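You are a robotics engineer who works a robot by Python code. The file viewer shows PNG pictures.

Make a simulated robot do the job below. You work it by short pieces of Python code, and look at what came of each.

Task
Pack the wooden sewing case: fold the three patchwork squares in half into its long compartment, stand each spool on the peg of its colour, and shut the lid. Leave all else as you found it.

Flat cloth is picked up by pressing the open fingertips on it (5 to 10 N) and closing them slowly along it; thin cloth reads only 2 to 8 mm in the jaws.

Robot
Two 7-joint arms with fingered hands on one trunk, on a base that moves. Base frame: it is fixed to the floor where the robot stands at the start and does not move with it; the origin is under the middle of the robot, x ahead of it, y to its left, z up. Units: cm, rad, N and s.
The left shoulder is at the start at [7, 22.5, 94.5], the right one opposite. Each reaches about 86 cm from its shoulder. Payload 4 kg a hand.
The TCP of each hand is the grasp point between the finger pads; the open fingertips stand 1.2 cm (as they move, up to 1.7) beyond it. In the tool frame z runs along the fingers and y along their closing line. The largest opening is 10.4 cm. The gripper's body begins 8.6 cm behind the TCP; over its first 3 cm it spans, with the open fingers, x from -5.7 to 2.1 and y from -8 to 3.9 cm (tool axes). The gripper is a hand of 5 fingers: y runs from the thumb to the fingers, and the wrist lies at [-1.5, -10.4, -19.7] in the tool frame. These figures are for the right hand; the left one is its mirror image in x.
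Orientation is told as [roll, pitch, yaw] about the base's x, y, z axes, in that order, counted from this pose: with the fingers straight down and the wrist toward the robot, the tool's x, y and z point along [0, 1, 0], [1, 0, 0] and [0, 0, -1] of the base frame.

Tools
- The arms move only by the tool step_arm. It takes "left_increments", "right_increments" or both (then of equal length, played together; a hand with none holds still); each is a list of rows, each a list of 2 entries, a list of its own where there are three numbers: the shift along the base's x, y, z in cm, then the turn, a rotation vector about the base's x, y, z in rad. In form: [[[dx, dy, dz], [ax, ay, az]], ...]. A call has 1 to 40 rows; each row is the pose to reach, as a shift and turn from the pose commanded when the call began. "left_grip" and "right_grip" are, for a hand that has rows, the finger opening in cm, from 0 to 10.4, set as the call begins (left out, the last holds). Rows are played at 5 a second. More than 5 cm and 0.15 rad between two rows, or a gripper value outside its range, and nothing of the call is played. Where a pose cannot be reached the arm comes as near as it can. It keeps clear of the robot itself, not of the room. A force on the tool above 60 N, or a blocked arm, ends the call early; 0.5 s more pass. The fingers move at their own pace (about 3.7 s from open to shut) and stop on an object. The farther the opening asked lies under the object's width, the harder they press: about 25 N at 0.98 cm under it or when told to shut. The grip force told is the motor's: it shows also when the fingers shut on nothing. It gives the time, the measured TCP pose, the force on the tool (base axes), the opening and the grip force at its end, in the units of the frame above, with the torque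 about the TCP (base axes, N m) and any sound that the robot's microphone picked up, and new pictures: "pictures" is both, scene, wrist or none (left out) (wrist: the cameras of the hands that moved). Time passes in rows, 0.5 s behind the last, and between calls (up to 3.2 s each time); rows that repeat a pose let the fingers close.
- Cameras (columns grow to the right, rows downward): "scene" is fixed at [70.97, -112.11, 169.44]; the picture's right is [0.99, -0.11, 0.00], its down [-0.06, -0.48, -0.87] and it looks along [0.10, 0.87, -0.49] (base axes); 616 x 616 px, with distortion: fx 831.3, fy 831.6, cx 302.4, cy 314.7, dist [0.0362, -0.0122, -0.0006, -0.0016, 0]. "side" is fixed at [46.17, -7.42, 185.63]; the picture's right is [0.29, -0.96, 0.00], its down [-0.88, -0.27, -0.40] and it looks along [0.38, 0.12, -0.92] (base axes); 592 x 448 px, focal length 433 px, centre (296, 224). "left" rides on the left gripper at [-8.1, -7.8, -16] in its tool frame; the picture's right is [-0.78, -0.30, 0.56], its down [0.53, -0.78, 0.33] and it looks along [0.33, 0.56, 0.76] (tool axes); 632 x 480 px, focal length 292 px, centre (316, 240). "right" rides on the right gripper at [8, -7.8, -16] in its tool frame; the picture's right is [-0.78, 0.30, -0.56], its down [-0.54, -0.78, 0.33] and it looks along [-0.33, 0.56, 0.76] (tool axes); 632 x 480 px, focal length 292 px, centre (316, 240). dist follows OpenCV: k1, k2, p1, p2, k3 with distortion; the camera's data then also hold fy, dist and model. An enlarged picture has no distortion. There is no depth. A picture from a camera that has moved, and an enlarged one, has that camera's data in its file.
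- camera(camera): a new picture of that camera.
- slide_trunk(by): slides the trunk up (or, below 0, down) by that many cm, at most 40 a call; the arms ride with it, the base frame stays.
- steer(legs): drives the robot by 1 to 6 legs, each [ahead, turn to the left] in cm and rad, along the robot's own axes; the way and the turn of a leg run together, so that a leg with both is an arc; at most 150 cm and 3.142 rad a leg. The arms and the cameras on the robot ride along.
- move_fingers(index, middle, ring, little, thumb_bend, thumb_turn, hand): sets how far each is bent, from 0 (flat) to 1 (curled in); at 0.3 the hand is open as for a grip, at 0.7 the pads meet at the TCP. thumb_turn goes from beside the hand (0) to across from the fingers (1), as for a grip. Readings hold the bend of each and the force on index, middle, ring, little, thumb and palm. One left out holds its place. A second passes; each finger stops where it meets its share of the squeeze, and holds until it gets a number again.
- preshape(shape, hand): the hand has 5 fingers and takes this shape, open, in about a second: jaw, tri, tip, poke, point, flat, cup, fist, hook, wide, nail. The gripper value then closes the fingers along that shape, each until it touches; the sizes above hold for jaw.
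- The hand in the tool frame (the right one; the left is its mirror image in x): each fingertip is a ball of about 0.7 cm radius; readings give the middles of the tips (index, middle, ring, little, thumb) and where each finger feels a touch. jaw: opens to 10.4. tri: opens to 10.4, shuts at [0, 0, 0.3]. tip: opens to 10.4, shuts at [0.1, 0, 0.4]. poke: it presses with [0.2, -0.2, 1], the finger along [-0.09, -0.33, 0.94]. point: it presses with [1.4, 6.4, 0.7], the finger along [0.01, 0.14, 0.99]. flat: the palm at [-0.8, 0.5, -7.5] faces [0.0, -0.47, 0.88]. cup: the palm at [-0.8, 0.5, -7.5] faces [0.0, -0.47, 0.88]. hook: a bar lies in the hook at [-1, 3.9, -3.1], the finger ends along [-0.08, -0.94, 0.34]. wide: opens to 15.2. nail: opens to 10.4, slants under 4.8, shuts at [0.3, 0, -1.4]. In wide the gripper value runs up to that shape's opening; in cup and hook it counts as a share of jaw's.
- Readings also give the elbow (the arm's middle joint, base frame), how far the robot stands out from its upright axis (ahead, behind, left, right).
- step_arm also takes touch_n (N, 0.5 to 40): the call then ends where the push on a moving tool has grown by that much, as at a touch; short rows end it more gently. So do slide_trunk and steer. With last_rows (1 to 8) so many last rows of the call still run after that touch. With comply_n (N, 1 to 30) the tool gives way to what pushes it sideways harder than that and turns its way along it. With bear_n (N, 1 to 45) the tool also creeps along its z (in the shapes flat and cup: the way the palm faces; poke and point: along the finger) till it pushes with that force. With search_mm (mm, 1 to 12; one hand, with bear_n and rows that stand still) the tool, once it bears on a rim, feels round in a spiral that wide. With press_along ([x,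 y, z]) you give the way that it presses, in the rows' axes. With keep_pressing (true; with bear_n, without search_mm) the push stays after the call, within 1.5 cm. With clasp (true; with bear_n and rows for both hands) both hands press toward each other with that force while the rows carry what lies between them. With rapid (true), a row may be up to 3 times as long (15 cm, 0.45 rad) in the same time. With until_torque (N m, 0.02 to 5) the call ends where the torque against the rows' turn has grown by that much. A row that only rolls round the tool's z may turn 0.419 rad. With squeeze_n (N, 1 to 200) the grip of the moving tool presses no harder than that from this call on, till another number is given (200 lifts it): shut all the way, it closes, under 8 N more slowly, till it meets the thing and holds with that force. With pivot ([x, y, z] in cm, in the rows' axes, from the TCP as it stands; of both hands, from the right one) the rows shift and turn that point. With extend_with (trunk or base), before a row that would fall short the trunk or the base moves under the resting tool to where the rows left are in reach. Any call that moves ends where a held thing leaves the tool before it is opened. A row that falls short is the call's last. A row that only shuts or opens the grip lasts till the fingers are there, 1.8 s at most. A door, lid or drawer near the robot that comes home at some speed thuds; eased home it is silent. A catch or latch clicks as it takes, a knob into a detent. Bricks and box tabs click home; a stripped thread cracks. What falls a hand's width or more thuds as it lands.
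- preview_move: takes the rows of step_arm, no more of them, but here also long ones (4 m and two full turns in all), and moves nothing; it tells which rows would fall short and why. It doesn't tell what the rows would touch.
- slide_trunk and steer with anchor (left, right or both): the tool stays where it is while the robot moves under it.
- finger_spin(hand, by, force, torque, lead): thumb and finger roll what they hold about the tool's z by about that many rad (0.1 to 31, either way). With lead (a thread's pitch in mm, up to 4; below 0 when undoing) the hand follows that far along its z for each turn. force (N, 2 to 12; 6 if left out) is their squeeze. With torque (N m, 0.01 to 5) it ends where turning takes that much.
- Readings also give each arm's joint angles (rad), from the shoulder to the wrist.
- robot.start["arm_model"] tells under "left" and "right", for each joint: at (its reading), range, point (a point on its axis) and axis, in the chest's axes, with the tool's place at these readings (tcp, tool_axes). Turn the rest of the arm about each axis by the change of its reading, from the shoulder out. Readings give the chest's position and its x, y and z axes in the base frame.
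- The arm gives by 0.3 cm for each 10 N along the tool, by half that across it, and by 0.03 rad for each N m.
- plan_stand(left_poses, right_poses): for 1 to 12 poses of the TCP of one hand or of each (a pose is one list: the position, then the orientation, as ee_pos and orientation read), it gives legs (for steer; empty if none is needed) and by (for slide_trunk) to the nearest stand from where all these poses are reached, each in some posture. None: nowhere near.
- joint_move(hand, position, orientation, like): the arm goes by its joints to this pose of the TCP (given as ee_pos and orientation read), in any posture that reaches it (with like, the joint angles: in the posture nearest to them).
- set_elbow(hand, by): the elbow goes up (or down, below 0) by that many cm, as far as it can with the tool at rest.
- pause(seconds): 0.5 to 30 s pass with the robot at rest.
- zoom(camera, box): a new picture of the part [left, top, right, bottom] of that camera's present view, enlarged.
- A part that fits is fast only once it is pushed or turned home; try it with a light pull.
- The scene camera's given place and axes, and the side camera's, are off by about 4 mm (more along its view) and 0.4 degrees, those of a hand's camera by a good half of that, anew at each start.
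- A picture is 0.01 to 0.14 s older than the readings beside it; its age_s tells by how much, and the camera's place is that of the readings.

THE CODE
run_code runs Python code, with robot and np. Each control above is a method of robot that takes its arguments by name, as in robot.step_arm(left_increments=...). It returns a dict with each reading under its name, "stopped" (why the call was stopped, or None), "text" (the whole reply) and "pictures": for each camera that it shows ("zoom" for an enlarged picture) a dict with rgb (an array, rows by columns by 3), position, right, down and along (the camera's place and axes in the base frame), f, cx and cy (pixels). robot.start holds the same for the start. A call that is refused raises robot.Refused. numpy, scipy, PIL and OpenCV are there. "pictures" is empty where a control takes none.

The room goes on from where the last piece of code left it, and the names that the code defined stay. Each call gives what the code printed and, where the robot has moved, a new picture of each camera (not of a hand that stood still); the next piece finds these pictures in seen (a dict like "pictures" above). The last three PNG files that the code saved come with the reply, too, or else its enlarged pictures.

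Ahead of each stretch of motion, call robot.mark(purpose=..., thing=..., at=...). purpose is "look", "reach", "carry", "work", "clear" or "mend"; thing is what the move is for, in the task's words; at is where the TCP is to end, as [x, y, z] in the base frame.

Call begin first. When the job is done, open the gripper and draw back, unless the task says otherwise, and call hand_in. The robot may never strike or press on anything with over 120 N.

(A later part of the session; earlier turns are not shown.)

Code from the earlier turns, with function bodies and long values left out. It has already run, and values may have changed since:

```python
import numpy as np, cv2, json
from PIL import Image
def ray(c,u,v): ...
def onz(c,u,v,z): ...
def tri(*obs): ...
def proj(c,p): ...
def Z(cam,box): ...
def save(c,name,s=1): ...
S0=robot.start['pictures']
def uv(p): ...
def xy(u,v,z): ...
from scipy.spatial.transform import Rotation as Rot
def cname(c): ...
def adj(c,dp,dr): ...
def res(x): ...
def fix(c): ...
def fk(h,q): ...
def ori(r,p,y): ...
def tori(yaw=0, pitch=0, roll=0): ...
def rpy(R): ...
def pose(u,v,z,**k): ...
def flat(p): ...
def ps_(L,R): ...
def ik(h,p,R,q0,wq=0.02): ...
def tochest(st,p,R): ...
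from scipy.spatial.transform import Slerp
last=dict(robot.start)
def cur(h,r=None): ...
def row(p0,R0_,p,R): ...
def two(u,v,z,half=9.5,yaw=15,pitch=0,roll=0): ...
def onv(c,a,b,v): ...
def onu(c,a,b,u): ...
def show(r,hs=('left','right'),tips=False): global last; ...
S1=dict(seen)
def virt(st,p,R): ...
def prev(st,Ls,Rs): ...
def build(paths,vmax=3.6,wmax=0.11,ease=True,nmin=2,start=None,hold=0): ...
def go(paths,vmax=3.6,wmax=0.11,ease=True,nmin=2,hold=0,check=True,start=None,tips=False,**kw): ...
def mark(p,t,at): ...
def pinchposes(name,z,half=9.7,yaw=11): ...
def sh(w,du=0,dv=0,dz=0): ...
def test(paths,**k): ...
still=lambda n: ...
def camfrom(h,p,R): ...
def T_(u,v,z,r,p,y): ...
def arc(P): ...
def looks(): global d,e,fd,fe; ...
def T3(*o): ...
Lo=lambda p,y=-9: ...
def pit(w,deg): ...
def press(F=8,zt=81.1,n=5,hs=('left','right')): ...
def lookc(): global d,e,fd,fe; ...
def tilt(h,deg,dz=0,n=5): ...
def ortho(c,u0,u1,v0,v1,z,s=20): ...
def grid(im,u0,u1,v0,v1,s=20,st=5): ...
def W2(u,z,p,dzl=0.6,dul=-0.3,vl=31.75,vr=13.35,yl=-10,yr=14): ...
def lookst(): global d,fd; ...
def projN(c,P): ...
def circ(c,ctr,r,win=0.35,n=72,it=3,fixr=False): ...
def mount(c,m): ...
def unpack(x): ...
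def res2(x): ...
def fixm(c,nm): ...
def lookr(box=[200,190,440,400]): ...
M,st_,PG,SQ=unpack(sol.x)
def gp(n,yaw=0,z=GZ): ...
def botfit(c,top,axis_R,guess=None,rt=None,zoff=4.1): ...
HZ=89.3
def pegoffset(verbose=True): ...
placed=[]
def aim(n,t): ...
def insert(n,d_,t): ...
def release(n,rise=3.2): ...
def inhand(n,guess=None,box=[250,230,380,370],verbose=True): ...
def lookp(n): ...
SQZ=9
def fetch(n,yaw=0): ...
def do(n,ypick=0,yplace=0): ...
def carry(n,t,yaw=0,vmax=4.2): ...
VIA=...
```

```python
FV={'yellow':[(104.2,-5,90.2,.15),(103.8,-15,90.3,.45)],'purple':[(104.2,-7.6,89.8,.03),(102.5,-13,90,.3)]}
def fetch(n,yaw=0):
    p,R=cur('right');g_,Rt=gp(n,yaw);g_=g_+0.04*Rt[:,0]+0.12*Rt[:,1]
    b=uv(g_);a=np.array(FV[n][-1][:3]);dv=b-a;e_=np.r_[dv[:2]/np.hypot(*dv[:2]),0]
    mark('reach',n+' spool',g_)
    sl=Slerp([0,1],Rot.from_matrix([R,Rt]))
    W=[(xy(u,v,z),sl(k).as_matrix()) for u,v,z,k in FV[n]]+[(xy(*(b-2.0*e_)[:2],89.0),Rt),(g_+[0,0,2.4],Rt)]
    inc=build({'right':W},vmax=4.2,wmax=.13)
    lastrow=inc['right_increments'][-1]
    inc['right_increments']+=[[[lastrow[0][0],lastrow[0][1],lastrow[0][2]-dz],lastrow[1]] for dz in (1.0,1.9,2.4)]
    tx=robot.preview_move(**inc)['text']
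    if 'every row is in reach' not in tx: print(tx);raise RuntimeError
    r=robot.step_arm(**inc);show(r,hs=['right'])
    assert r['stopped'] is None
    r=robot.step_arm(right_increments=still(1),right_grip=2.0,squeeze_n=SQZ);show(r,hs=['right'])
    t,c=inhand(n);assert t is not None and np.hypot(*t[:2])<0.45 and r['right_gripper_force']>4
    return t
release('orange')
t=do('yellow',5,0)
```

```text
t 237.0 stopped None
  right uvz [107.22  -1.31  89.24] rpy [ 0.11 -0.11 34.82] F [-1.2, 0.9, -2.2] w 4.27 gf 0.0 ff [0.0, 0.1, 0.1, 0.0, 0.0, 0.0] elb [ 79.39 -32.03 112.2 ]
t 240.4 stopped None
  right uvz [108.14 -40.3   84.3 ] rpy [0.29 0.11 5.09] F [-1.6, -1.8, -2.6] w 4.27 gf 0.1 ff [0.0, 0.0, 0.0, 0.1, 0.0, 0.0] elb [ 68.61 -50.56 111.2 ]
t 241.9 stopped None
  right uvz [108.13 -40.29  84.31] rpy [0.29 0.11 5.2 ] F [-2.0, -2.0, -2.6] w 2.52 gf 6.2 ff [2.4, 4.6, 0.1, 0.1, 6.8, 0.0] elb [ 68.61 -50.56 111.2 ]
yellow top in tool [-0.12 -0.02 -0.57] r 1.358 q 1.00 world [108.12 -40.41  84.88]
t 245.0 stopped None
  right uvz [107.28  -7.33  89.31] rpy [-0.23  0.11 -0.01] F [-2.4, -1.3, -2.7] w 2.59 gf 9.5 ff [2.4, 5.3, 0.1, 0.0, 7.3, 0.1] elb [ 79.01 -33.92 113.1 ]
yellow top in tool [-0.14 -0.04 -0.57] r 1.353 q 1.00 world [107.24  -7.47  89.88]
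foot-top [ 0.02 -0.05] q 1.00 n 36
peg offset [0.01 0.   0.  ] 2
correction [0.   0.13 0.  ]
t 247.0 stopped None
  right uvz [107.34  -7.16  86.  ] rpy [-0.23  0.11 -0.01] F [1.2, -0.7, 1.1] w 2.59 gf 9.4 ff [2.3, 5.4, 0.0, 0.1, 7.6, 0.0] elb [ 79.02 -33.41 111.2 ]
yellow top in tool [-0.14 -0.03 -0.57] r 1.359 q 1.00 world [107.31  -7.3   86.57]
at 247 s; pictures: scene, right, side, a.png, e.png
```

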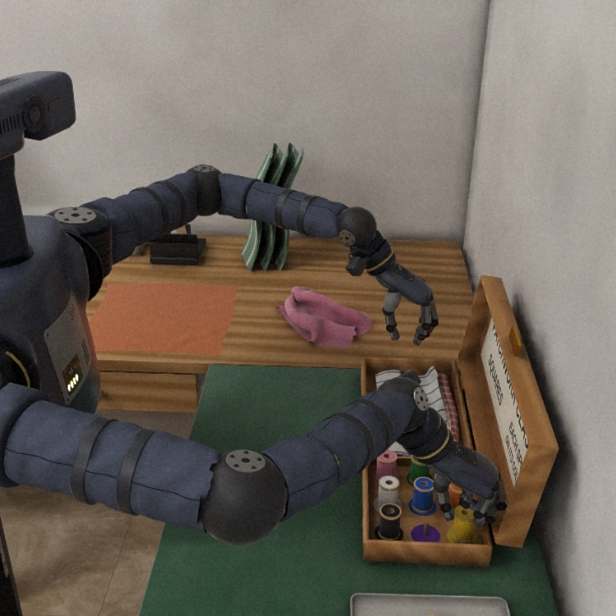

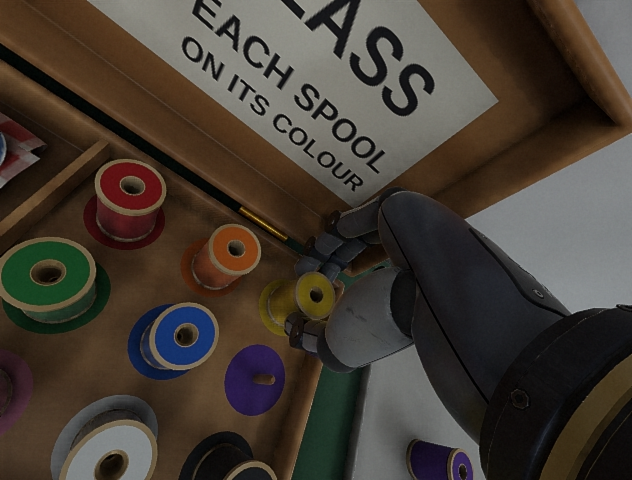

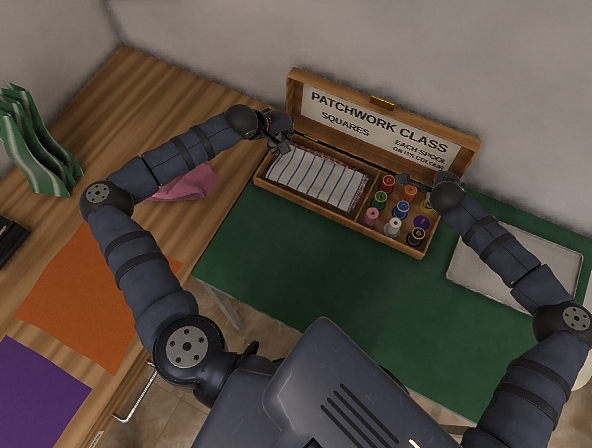

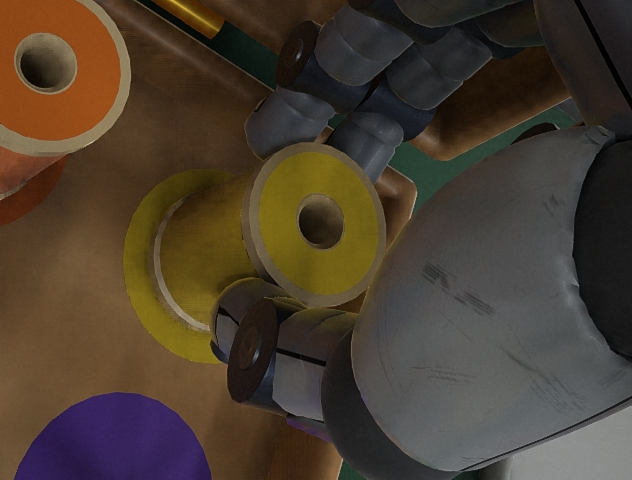

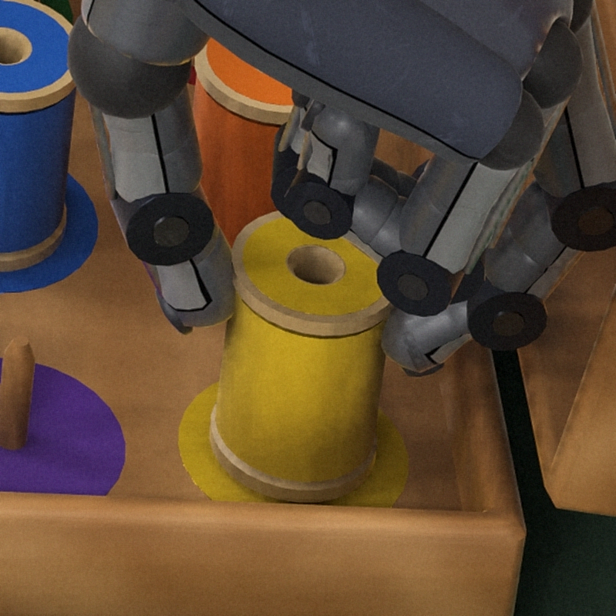

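```python
prev(None,None,[(xy(101.5,-25.7,84.3),tori(yaw=-30)),(xy(102,-7.4,91),tori(yaw=-52)),(xy(102,-7.4,86),tori(yaw=-52))])
tx=robot.preview_move(right_increments=[row(*cur('right'),*w) for w in [(xy(101.5,-25.7,84.3),tori(yaw=-30)),(xy(102,-7.4,91),tori(yaw=-52)),(xy(102,-7.4,86),tori(yaw=-52))]])['text']
assert 'every row' in tx
release('yellow')
t=do('purple',-30,-52)
```

```text
every row is in reach
t 249.3 stopped None
  right uvz [107.29  -7.19  89.2 ] rpy [-0.23  0.   -0.01] F [0.8, -0.1, -1.3] w 4.23 gf 0.0 ff [0.0, 0.0, 0.1, 0.0, 0.0, 0.0] elb [ 79.07 -33.71 113.3 ]
t 251.9 stopped None
  right uvz [101.51 -25.7   84.33] rpy [ -0.11   0.   -30.09] F [-2.4, -0.3, -1.1] w 4.23 gf 0.1 ff [0.0, 0.0, 0.1, 0.1, 0.0, 0.1] elb [ 73.23 -45.59 111.5 ]
t 253.2 stopped None
  right uvz [101.5  -25.7   84.35] rpy [ -0.11   0.   -30.09] F [-2.0, -0.3, -0.1] w 2.48 gf 6.8 ff [2.4, 3.7, 0.0, 0.0, 5.7, 0.0] elb [ 73.23 -45.59 111.5 ]
purple top in tool [ 0.   -0.   -0.57] r 1.348 q 1.00 world [101.5  -25.7   84.92]
t 255.7 stopped None
  right uvz [101.92  -7.38  89.32] rpy [  0.17   0.   -52.09] F [-1.9, -0.5, -0.1] w 2.27 gf 4.7 ff [2.5, 2.2, 0.0, 0.0, 3.7, 0.0] elb [ 80.01 -27.45 112.4 ]
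purple top in tool [-0.06 -0.03 -0.57] r 1.356 q 0.43 world [101.85  -7.4   89.89]
foot-top [0.11 0.38] q 0.78 n 36
peg offset [0.19 0.03 0.  ] 1
correction [ 0.2  -0.23  0.  ]
t 257.8 stopped None
  right uvz [102.13  -7.55  86.13] rpy [  0.17   0.   -52.09] F [-0.7, -2.2, 1.3] w 2.27 gf 7.9 ff [3.5, 3.5, 0.0, 0.0, 5.8, 0.0] elb [ 79.88 -27.27 110.9 ]
purple top in tool [ 0.24 -0.14 -0.57] r 1.327 q 1.00 world [102.23  -7.3   86.7 ]
at 258 s; pictures: scene, right, side, a.png, e.png
```

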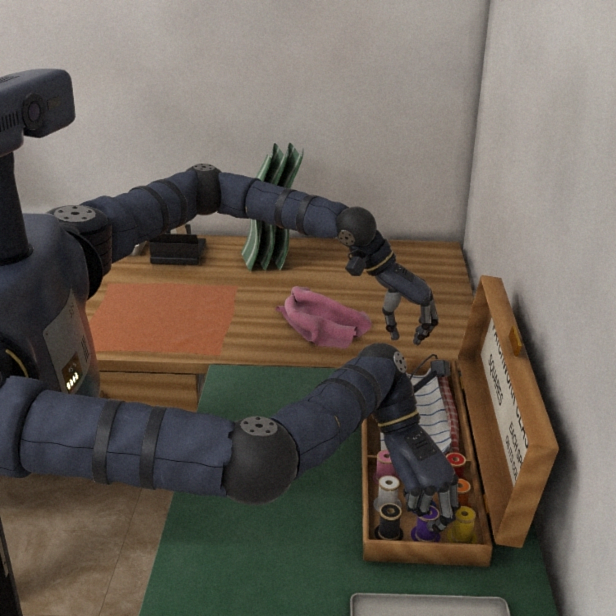

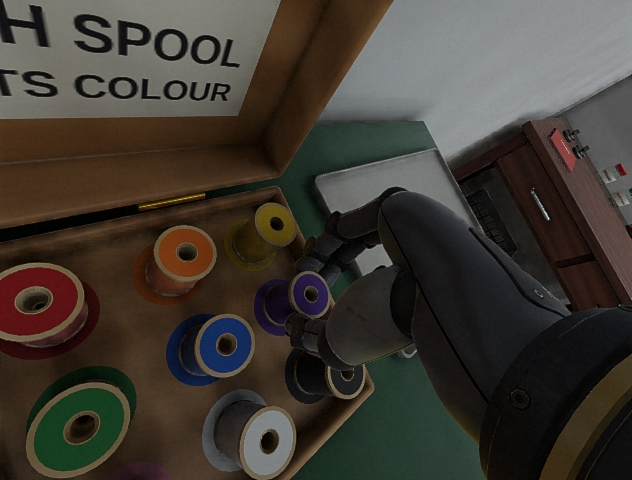

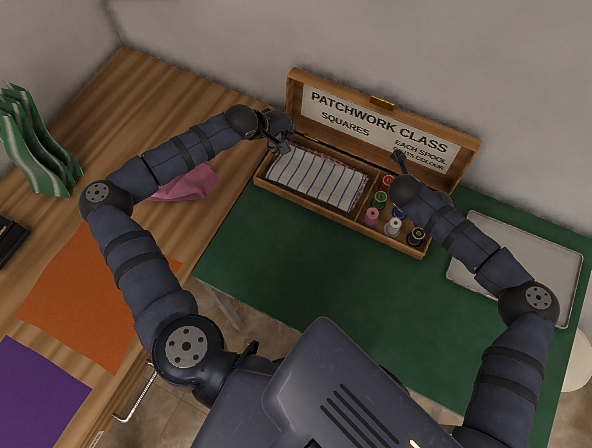

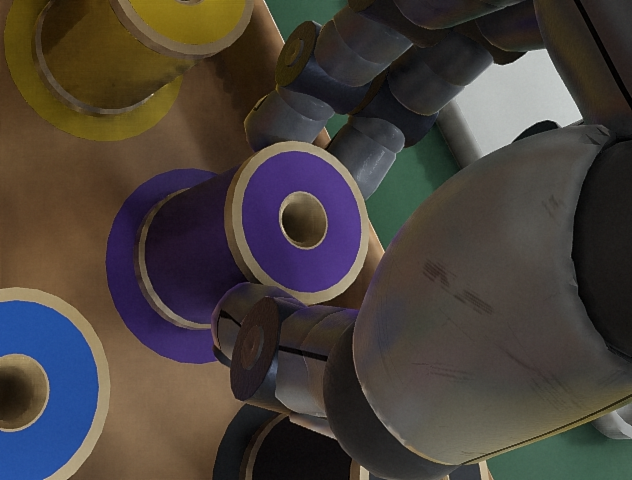

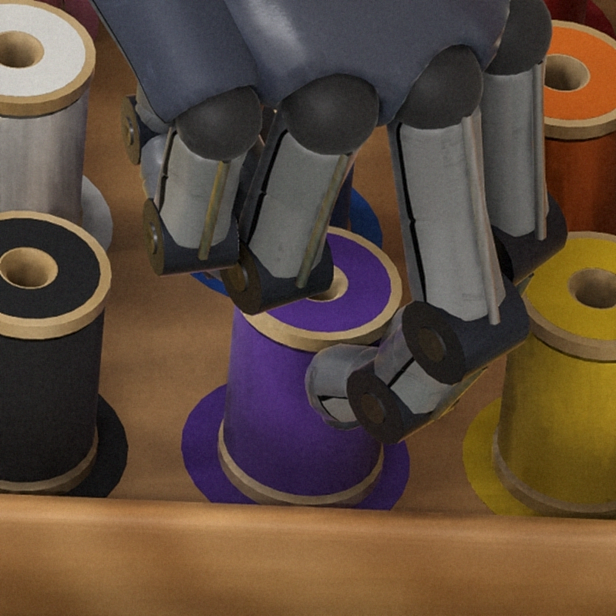

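```python
c=fixm(seen['right'],'right');print('table far edge',uv(onz(c,322,121,80.05)),uv(onz(c,424,121,80.05)))
ca=fixm(S0['right'],'right');cb=fixm(S1['right'],'right');cc=fixm(camfrom('right',*T_(93.91,-31.78,111.4,0,0,0.22)),'right')
for A,B_,C in [((529,103),(427,58),(448,113)),((605,107),(546,50),(579,113)),((552,137),(472,103),(493,158))]: print('switch plate',T3((ca,*A),(cb,*B_),(cc,*C)))
p,R=cur('right');mark('clear','purple spool',xy(88,-27,93))
rows=still(2)+[[[0,0,z],[0,0,0]] for z in (0.5,1.8)]
inc=build({'right':[(xy(101,-9,90.5),tori(yaw=-48)),(xy(94,-21,93),tori(yaw=-15)),(xy(88,-29,93),tori(yaw=5))]},vmax=3.8,wmax=.13,start={'right':(p+[0,0,1.8],R)})
rows+=[[[a[0],a[1],a[2]+1.8],w] for a,w in inc['right_increments']]
print(robot.preview_move(right_increments=rows)['text'].split('\n')[0])
r=robot.step_arm(right_increments=rows,right_grip=4.3);show(r,hs=['right']);placed.append('purple')
e=Z('scene',[345,340,555,575]);d=Z('side',[245,125,460,270])
```

```text
table far edge [119.61 -24.55  80.05] [118.83 -50.55  80.05]
switch plate (array([117.65, -37.45, 116.48]), [0.23, 0.19, 0.05])
switch plate (array([117.83, -45.56, 124.53]), [0.1, 0.12, 0.06])
switch plate (array([120.11, -46.96, 115.96]), [0.1, 0.1, 0.1])
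every row is in reach
t 261.9 stopped None
  right uvz [ 87.98 -29.04  92.93] rpy [-0.23 -0.23  5.09] F [2.7, 1.8, 1.4] w 4.23 gf 0.1 ff [0.0, 0.0, 0.1, 0.1, 0.0, 0.0] elb [ 59.39 -56.43 114.9 ]
at 262 s; pictures: scene, right, side, 462_zoom.png, 463_zoom.png
```

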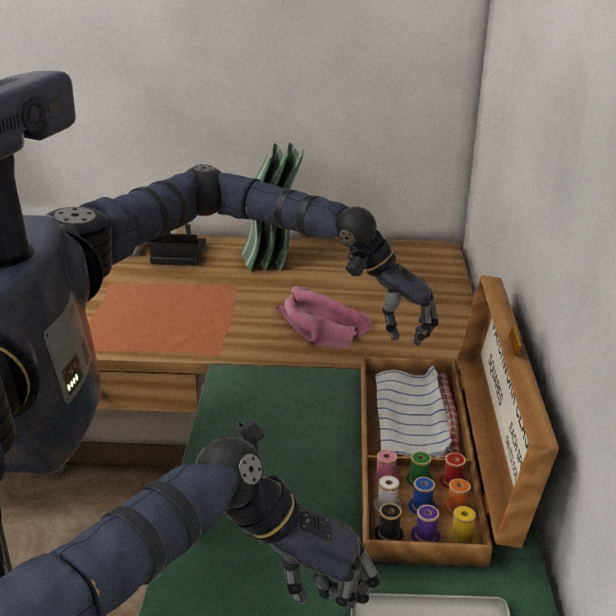

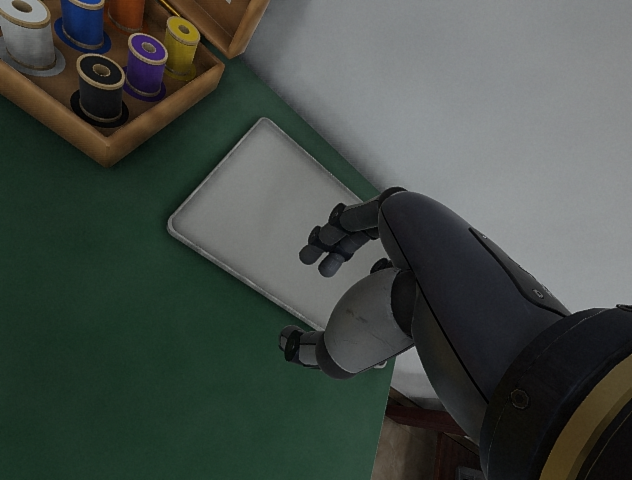

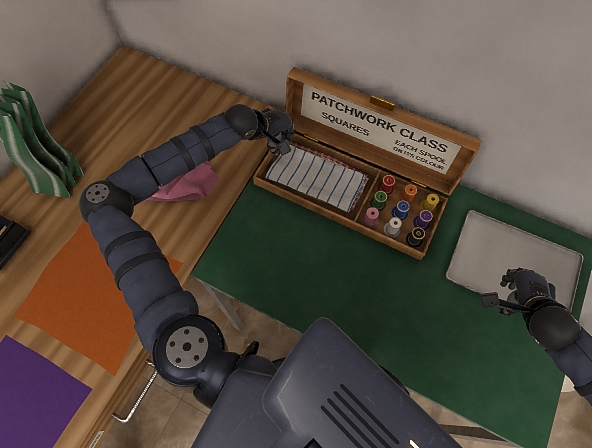

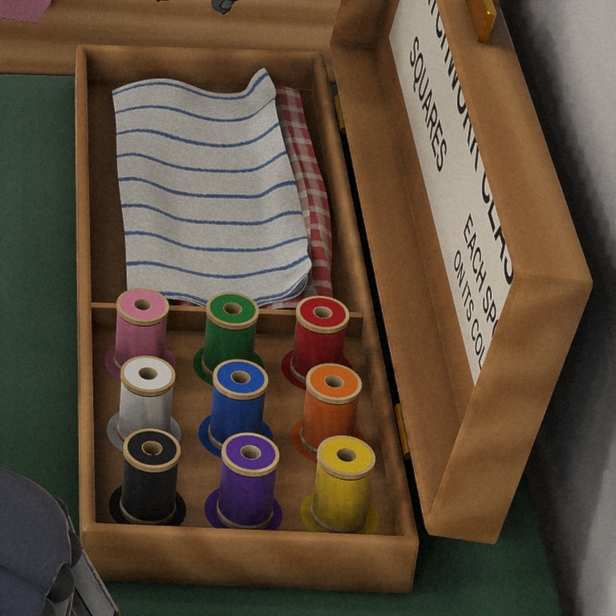

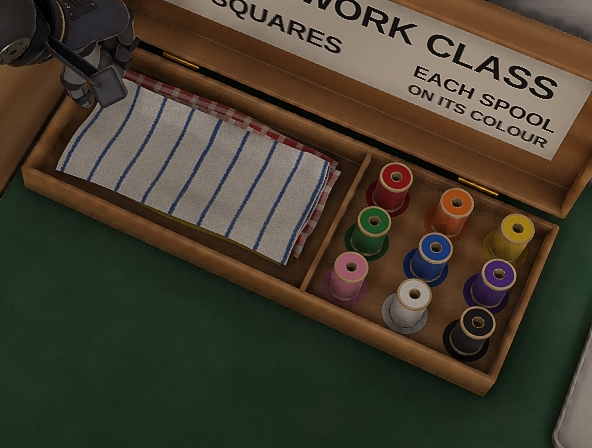

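```python
import inspect
print({k:v for k,v in last.items() if k not in ('pictures','text')})
a=Z('scene',[400,240,616,580]); b=Z('side',[230,40,500,280])
```

```text
{'stopped': None, 'time': 261.9, 'left_ee_pos': [105.14, 15.15, 91.56], 'left_orientation': [-0.003, 0.0, -0.352], 'left_force': [-1.5, -1.3, 0.9], 'left_moment': [0.21, -0.27, -0.03], 'left_grip_width': 2.27, 'left_gripper_force': 0.1, 'left_shape': 'jaw', 'left_bend': [0.6, 0.61, 0.61, 0.61, 0.61, 1.0], 'left_finger forces': [0.0, 0.0, 0.0, 0.1, 0.0, 0.0], 'left_fingertips': [[-0.62, 1.88, 0.49], [1.06, 1.94, 0.39], [2.71, 1.89, 0.04], [4.27, 2.17, -1.26], [0.02, -2.04, 0.24]], 'left_joint angles': [1.468, 1.141, -1.527, 1.606, 1.314, -0.908, 0.363], 'left_elbow': [69.8, 37.0, 112.8], 'right_ee_pos': [81.68, -43.73, 92.93], 'right_orientation': [-0.004, -0.004, -0.084], 'right_force': [2.7, 1.8, 1.4], 'right_moment': [-0.35, 0.56, -0.02], 'right_grip_width': 4.23, 'right_gripper_force': 0.1, 'right_shape': 'tri', 'right_bend': [0.53, 0.54, 0.95, 0.96, 0.54, 1.0], 'right_finger forces': [0.0, 0.0, 0.1, 0.1, 0.0, 0.0], 'right_fingertips': [[0.91, 2.76, 0.47], [-0.93, 2.88, 0.35], [-2.53, -0.72, -5.5], [-3.59, -0.77, -6.19], [-0.01, -2.9, 0.31]], 'right_joint angles': [1.637, 1.251, -1.709, 2.253, 0.979, -1.136, 1.061], 'right_elbow': [48.8, -65.8, 114.9], 'trunk travel left (down, up)': [-63.9, 30.1], 'robot x, y, heading': [38.75, -10.05, -0.171], 'stands out': [67.0, 27.0, 58.0, 60.0], 'chest position': [38.85, -10.07, 114.36], 'chest axes': [[0.9855, -0.1698, 0.0], [0.1698, 0.9855, 0.0001], [0.0, -0.0001, 1.0]], 'arm_model': {'left': {'at': [2.00015, 0.63931, -0.96936, 1.45875, 1.32366, -2.00992, 0.71122], 'range': [[-1.15192, 2.96706], [-0.40143, 2.56563], [-2.56563, 2.56563], [0.03491, 2.51327], [-2.86234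, 2.86234], [-2.00713, 2.00713], [-3.00197, 3.00197]], 'point': [[6.98, 15.5, 0.01], [6.98, 22.5, 0.01], [14.21, 28.41, 3.32], [31.48, 40.87, 12.47], [35.78, 36.34, 20.44], [41.94, 23.89, 36.29], [45.25, 23.89, 31.9]], 'axis': [[0.0, -1.0, 0.0], [-0.4164, 0.0, 0.9092], [-0.7297, -0.5966, -0.3342], [0.6503, -0.4541, -0.609], [-0.2919, 0.5908, -0.7522], [-0.521, -0.7577, -0.3929], [-0.6018, -0.0003, 0.7986]], 'slides': [False, False, False, False, False, False, False], 'tcp': [52.38, 22.39, 16.57], 'tool_axes': [[-0.0003, 1.0, 0.0001], [1.0, 0.0003, 0.0], [0.0, 0.0001, -1.0]]}, 'right': {'at': [1.96315, 0.70511, -0.90111, 1.36712, 1.2528, -2.0094, 0.52377], 'range': [[-1.15192, 2.96706], [-0.40143, 2.56563], [-2.56563, 2.56563], [0.03491, 2.51327], [-2.86234, 2.86234], [-2.00713, 2.00713], [-3.00197, 3.00197]], 'point': [[6.98, -15.5, 0.01], [6.98, -22.5, 0.01], [13.95, -28.92, 2.89], [30.66, -42.69, 11.16], [35.61, -39.71, 19.46], [43.4, -30.14, 36.56], [46.72, -30.14, 32.17]], 'axis': [[0.0, -1.0, 0.0], [0.3826, 0.0, -0.9239], [0.7036, -0.6481, 0.2914], [-0.6717, -0.4727, 0.5704], [0.3695, 0.4536, 0.811], [0.3999, -0.8654, 0.3019], [0.6026, 0.0, -0.7981]], 'slides': [False, False, False, False, False, False, False], 'tcp': [53.86, -28.65, 16.84], 'tool_axes': [[-0.0008, 1.0, -0.0006], [1.0, 0.0008, 0.0009], [0.0009, -0.0006, -1.0]]}}, "left joints allow a turn about the tool's z of": [1.745, -2.793], "right joints allow a turn about the tool's z of": [1.92, -3.84], 'left_mean force': [-0.04, 0.2, -1.25], 'right_mean force': [-2.22, -0.4, -0.67], 'right_touch': [[0.7, 1.45, 0.38], [-0.56, 1.43, 0.42], None, None, [-0.1, -1.54, 0.29]], 'left_touch': [None, None, None, None, [-0.48, -1.27, 1.1]], 'stopped in row 1 (left hand)': 'the held thing left the tool; the commanded pose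 is now the measured one', 'stopped in row 4 (left hand)': 'the held thing left the tool; the commanded pose is now the measured one', 'stopped in row 7 (right hand)': 'the held thing left the tool; the commanded pose is now the measured one', 'stopped in row 5 (left hand)': 'the held thing left the tool; the commanded pose is now the measured one', 'stopped in row 1 (right hand)': 'the held thing left the tool; the commanded pose is now the measured one'}
at 262 s; pictures: 465_zoom.png, 466_zoom.png
```

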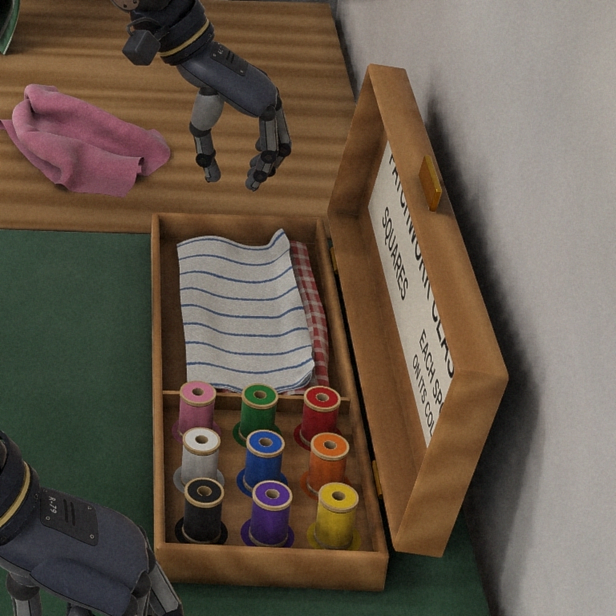

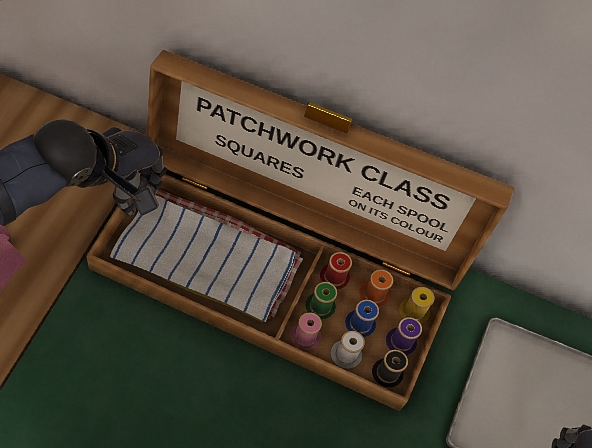

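```python
a=fixm(Z('scene',[530,300,610,380]),'scene'); b=fixm(Z('side',[365,75,425,120]),'side')
HU,HZ=111.15,84.2
def lid(r,n,v,phi):
    ph=np.radians(phi)
    return xy(HU-r*np.cos(ph)+n*np.sin(ph),v,HZ+r*np.sin(ph)+n*np.cos(ph))
from PIL import ImageDraw
def overlay(c,phi,name,s=1.5,extra=()):
    im=Image.fromarray(c['rgb']).resize((int(c['rgb'].shape[1]*s),int(c['rgb'].shape[0]*s)),Image.LANCZOS);dr=ImageDraw.Draw(im)
    for (r0,r1,n0,n1,v0,v1),col in (((18.2,20.3,1.33,1.9,10.5,16.4),'cyan'),((0,18.2,-0.2,3.45,-10.9,38),'lime')):
        P={(i,j,k):proj(c,lid((r0,r1)[i],(n0,n1)[j],(v0,v1)[k],phi))*s for i in(0,1) for j in(0,1) for k in(0,1)}
        for k1 in P:
            for k2 in P:
                if k1<k2 and sum(abs(x-y) for x,y in zip(k1,k2))==1: dr.line([tuple(P[k1]),tuple(P[k2])],fill=col,width=1)
    for p in extra:
        q=proj(c,p)*s;dr.ellipse([q[0]-3,q[1]-3,q[0]+3,q[1]+3],outline='red')
    im.save(name)
overlay(a,99,'a.png');overlay(b,99,'b.png')
```

```text
at 262 s; pictures: a.png, b.png
```

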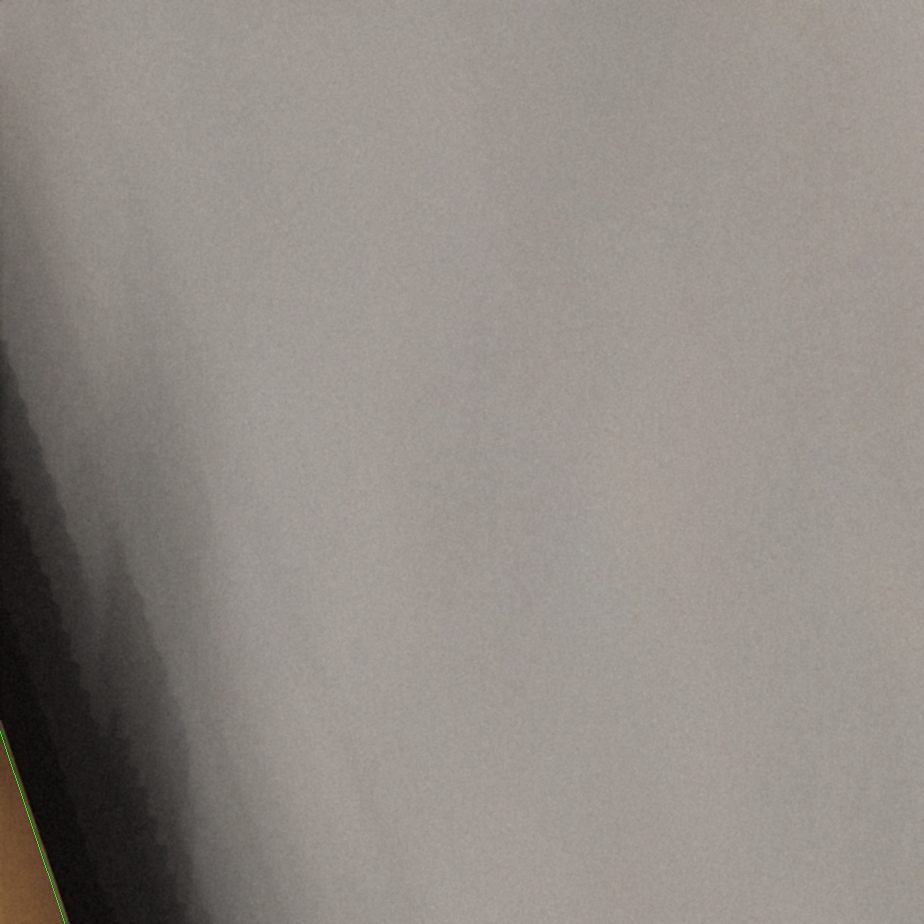

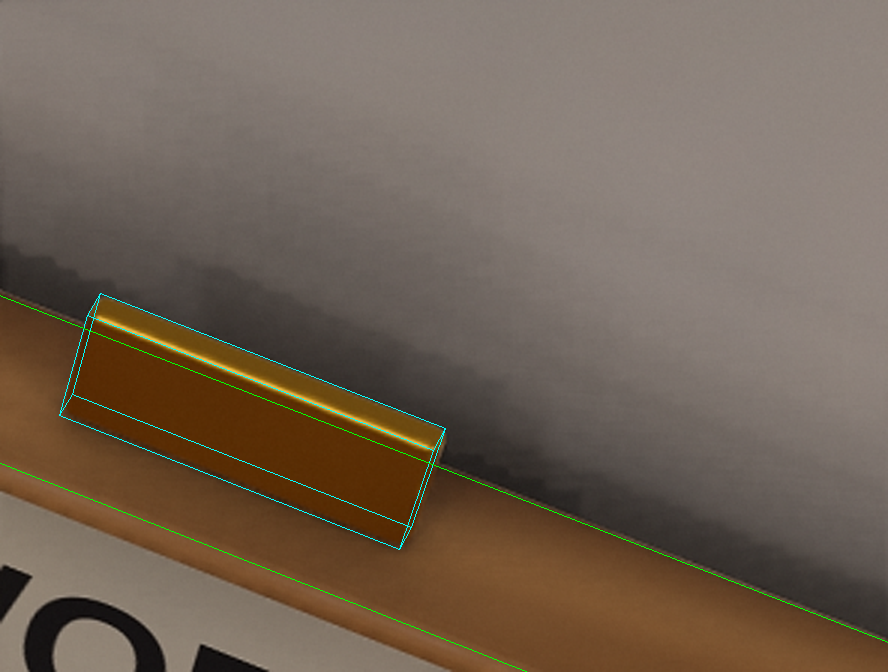

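```python
a=fixm(Z('scene',[480,300,560,380]),'scene'); overlay(a,99,'a.png')
a2=fixm(Z('scene',[400,260,616,570]),'scene'); overlay(a2,99,'a2.png')
```

```text
at 262 s; pictures: a.png, a2.png
```

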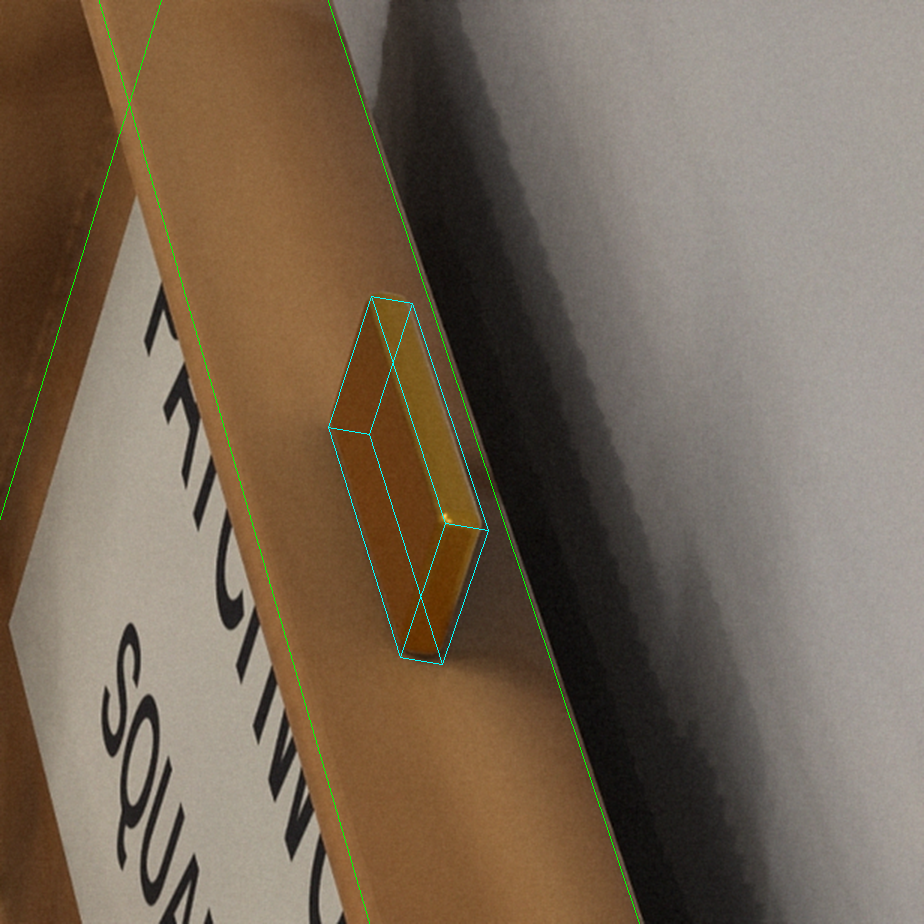

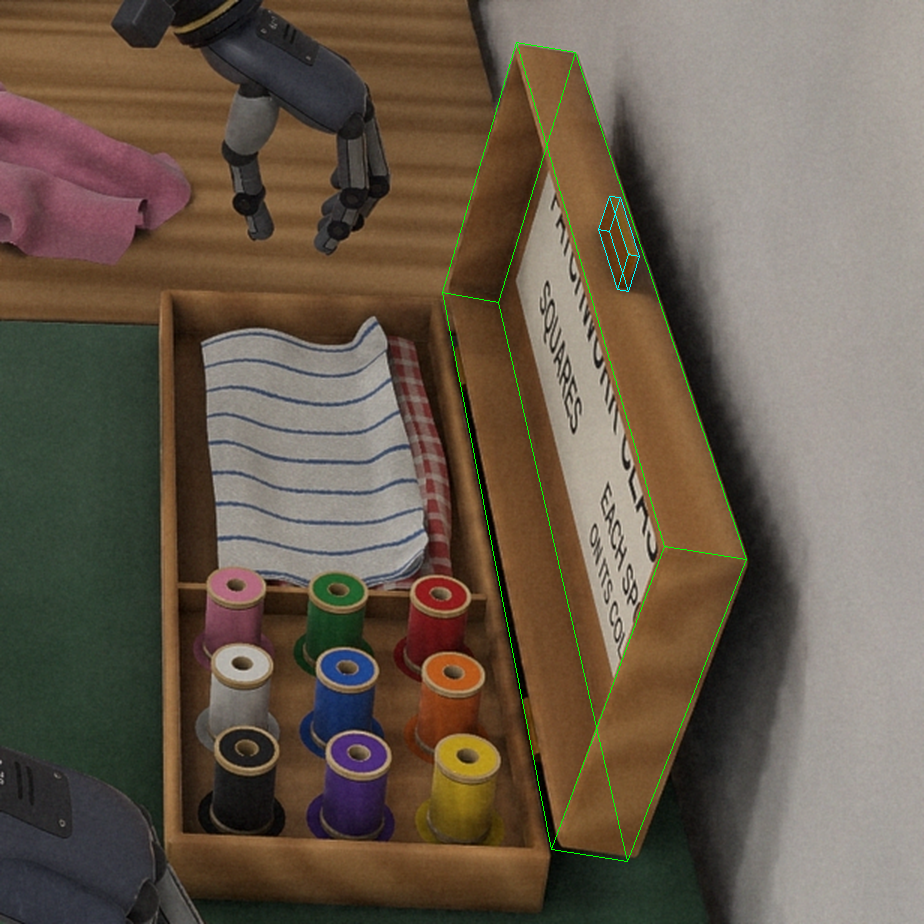

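```python
s0=fixm(robot.camera(camera='scene')['pictures']['scene'],'scene');save(s0,'s0.png',1.5)
s1=fixm(robot.camera(camera='side')['pictures']['side'],'side');save(s1,'s1.png',1.5)
s2=fixm(robot.camera(camera='right')['pictures']['right'],'right');save(s2,'s2.png',1.5)
```

```text
at 262 s; pictures: s0.png, s1.png, s2.png
```

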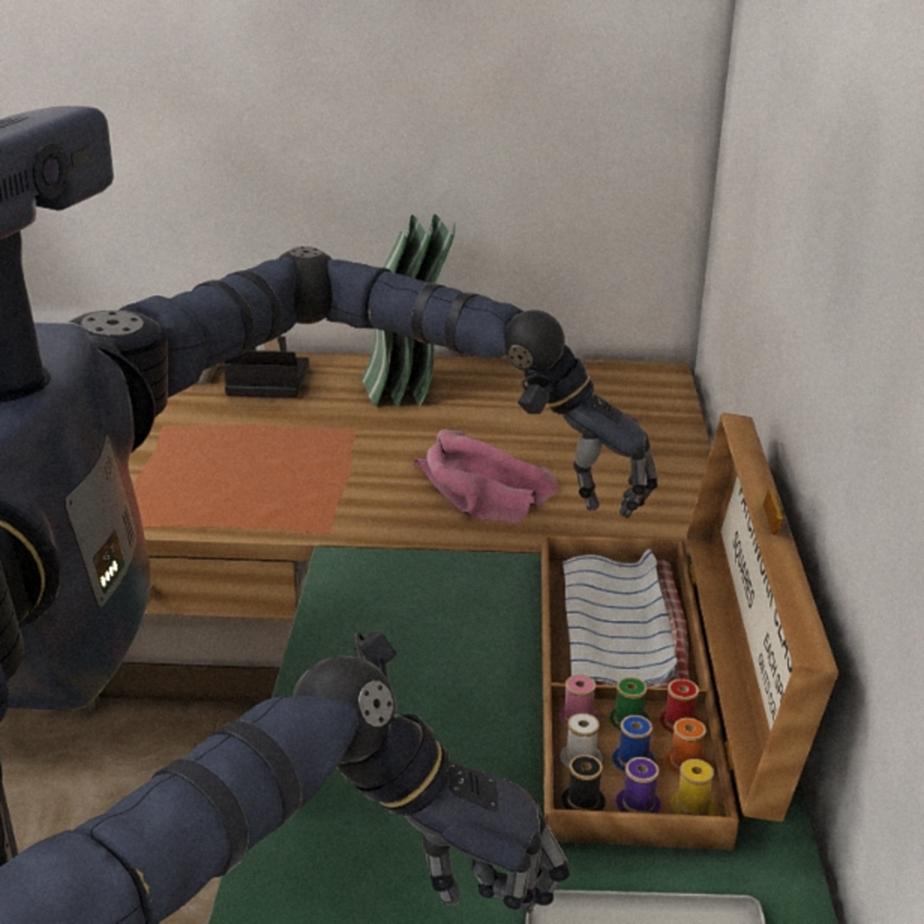

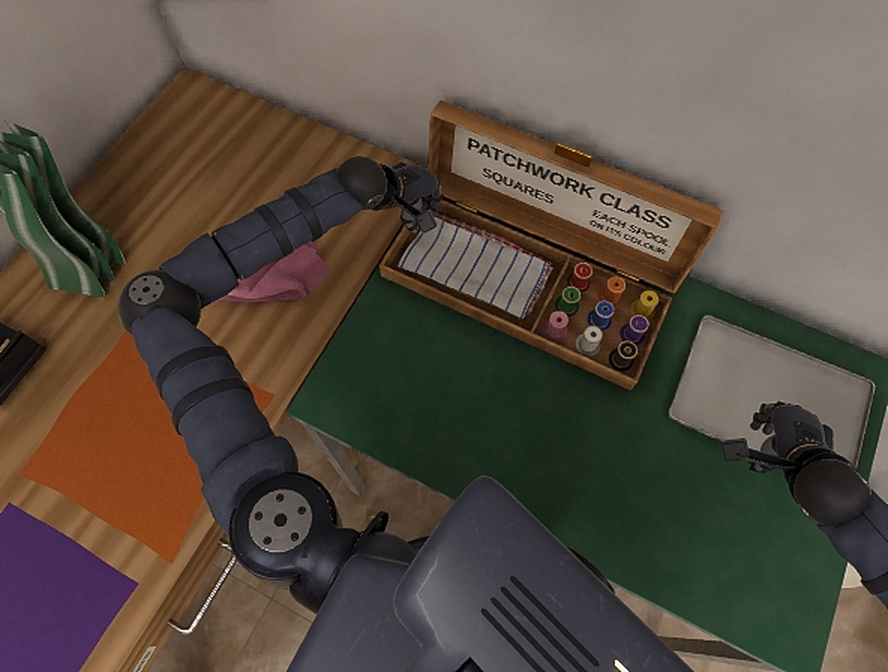

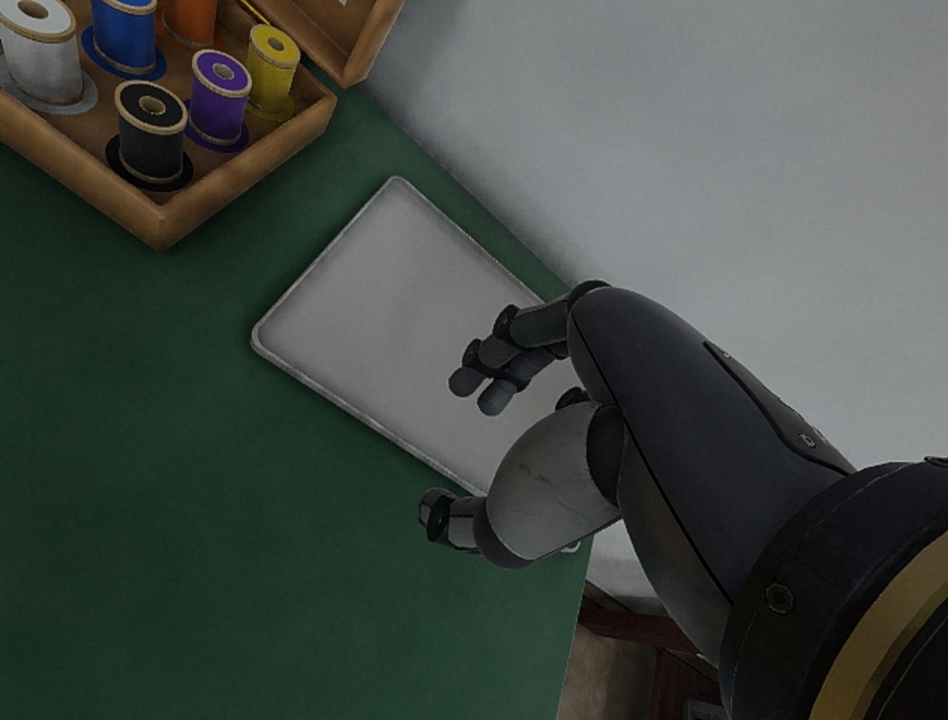

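```python
c1=fixm(Z('scene',[400,0,560,280]),'scene');save(c1,'c1.png',1.5)
c2=fixm(Z('side',[60,0,192,100]),'side');save(c2,'c2.png',1.5)
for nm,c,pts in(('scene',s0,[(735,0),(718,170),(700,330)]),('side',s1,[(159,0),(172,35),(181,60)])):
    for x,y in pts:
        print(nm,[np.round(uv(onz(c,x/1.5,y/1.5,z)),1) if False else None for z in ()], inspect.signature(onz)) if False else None
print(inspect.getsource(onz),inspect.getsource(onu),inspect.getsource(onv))
```

```text
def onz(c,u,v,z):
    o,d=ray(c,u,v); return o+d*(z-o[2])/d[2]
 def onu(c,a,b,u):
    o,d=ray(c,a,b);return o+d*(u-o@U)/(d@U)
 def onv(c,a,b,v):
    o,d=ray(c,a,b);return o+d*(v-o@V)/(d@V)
at 262 s; pictures: c1.png, c2.png
```

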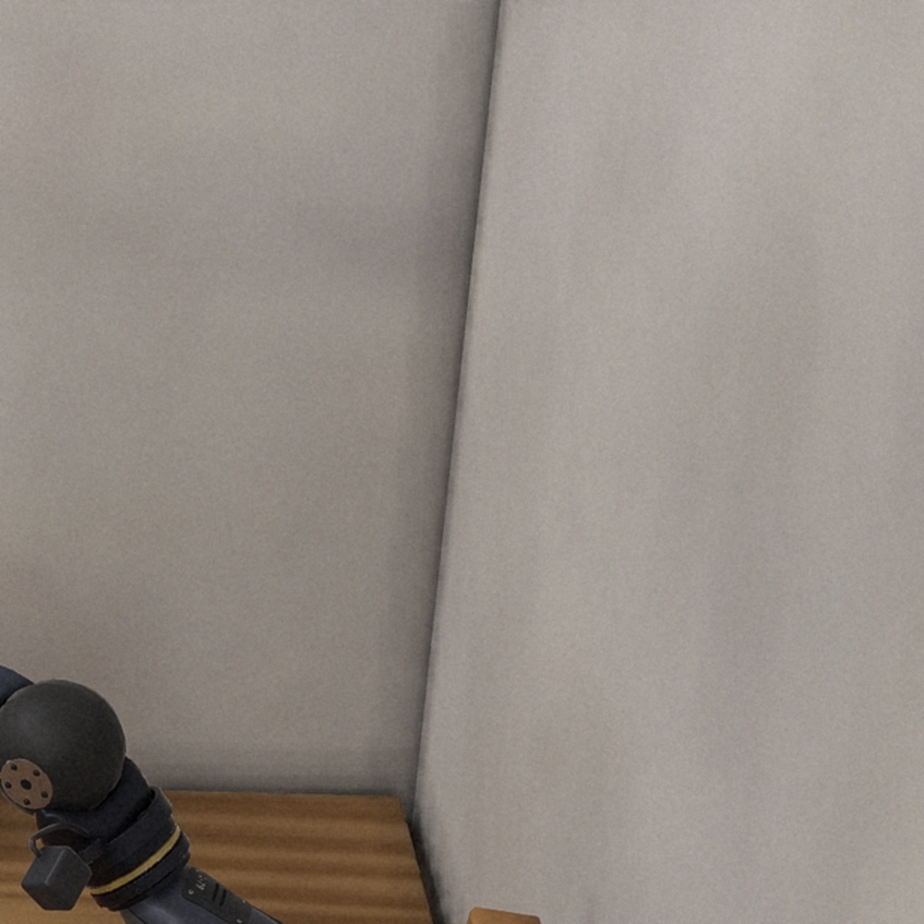

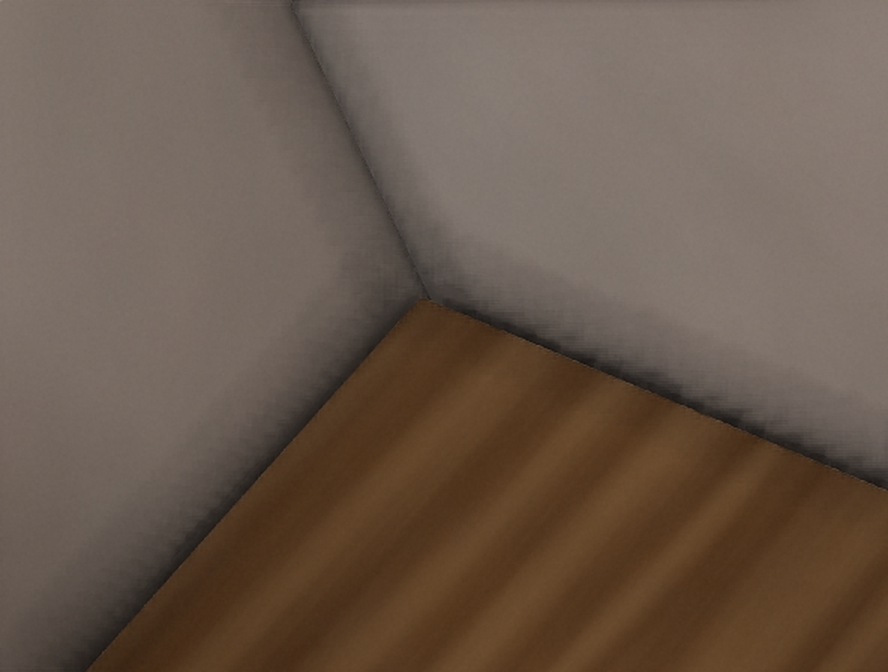

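```python
def hline(c,x,y):
    o,d=ray(c,x/1.5,y/1.5);o=uv(o)[:2];d=uv(d)[:2];return o,d/np.linalg.norm(d)
for p1 in[(499,5),(465,330),(425,700)]:
    for p2 in[(300,15),(365,160),(427,292)]:
        o1,d1=hline(c1,*p1);o2,d2=hline(c2,*p2)
        t=np.linalg.solve(np.c_[d1,-d2],o2-o1);print(o1+d1*t[0],end=' ')
    print()
print('desk corner',T3((c1,399/1.5,797/1.5),(c2,422/1.5,296/1.5)))
print('desk edge',uv(onz(c2,880/1.5,486/1.5,80.05)),uv(onz(c2,422/1.5,296/1.5,80.05)),uv(onz(c1,432/1.5,915/1.5,80.05)))
print('table edge', [uv(onz(s1,x/1.5,y/1.5,80.05)) for x,y in((700,278),(880,355))],[uv(onz(s2,x/1.5,y/1.5,80.05)) for x,y in((380,111),(560,280))])
```

```text
[120.14 102.1 ] [120.19 102.39] [120.19 102.42] 
[120.14 102.09] [120.18 102.38] [120.18 102.41] 
[120.   101.91] [120.05 102.2 ] [120.05 102.22] 
desk corner (array([118.68, 100.9 ,  80.48]), [0.09, 0.09])
desk edge [119.06  75.14  80.05] [119.08 101.39  80.05] [118.89  81.15  80.05]
table edge [array([119.38, -14.68,  80.05]), array([118.88, -47.43,  80.05])] [array([118.34, -12.45,  80.05]), array([118.46, -37.56,  80.05])]
at 262 s; pictures: none, as the robot has not moved
```

```python
VT=12.7
def lidpose(phi,pitch,r=19.6,n=1.61,v=VT,hinge=(111.15,84.2)):
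    ph=np.radians(phi);R=tori(0,pitch)
    mid=xy(hinge[0]-r*np.cos(ph)+n*np.sin(ph),v,hinge[1]+r*np.sin(ph)+n*np.cos(ph))
    return mid-R@np.array([0,-0.07,0.36]),R
g,Rg=lidpose(99,20,r=19.7)
pre=g+xy(-0.55,0,2.6)
print(uv(g),uv(pre))
reach=[(xy(102,28,98.5),tori(-6,7)),(xy(107.5,18,106.3),tori(-1,16)),(xy(112.8,13.4,107.4),tori(0,19.5)),(pre,Rg)]
test({'left':reach})
pit=lambda phi: float(np.interp(phi,[0,15,45,75,99],[59,57,42,26,20]))
arc=[lidpose(f,pit(f)) for f in (90,80,70,60,50,40,30,20,10,0,-2)]
prev(None,reach+[(g,Rg)]+arc,None)
for p,R in [(g,Rg)]+arc: print(uv(p),'wrist',uv(p+R@np.array([1.5,-10.4,-19.7])))
```

```text
[115.76  12.7  103.77] [115.21  12.7  106.37]
12 rows: every row is in reach
every row is in reach
[115.76  12.7  103.77] wrist [ 99.25  14.2  118.72]
[112.69  12.7  104.16] wrist [ 95.6   14.2  118.45]
[109.24  12.7  104.14] wrist [ 91.55  14.2  117.67]
[105.85  12.7  103.52] wrist [ 87.27  14.2  115.81]
[102.6   12.7  102.32] wrist [ 82.96  14.2  112.83]
[ 99.61  12.7  100.57] wrist [ 79.08  14.2  109.22]
[96.97 12.7  98.34] wrist [ 75.74  14.2  105.1 ]
[94.75 12.7  95.68] wrist [ 73.02  14.2  100.57]
[93.03 12.7  92.68] wrist [70.95 14.2  95.66]
[91.86 12.7  89.44] wrist [69.65 14.2  91.19]
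[91.28 12.7  86.06] wrist [69.03 14.2  87.29]
[91.23 12.7  85.37] wrist [68.99 14.2  86.6 ]
at 262 s; pictures: scene, side
```

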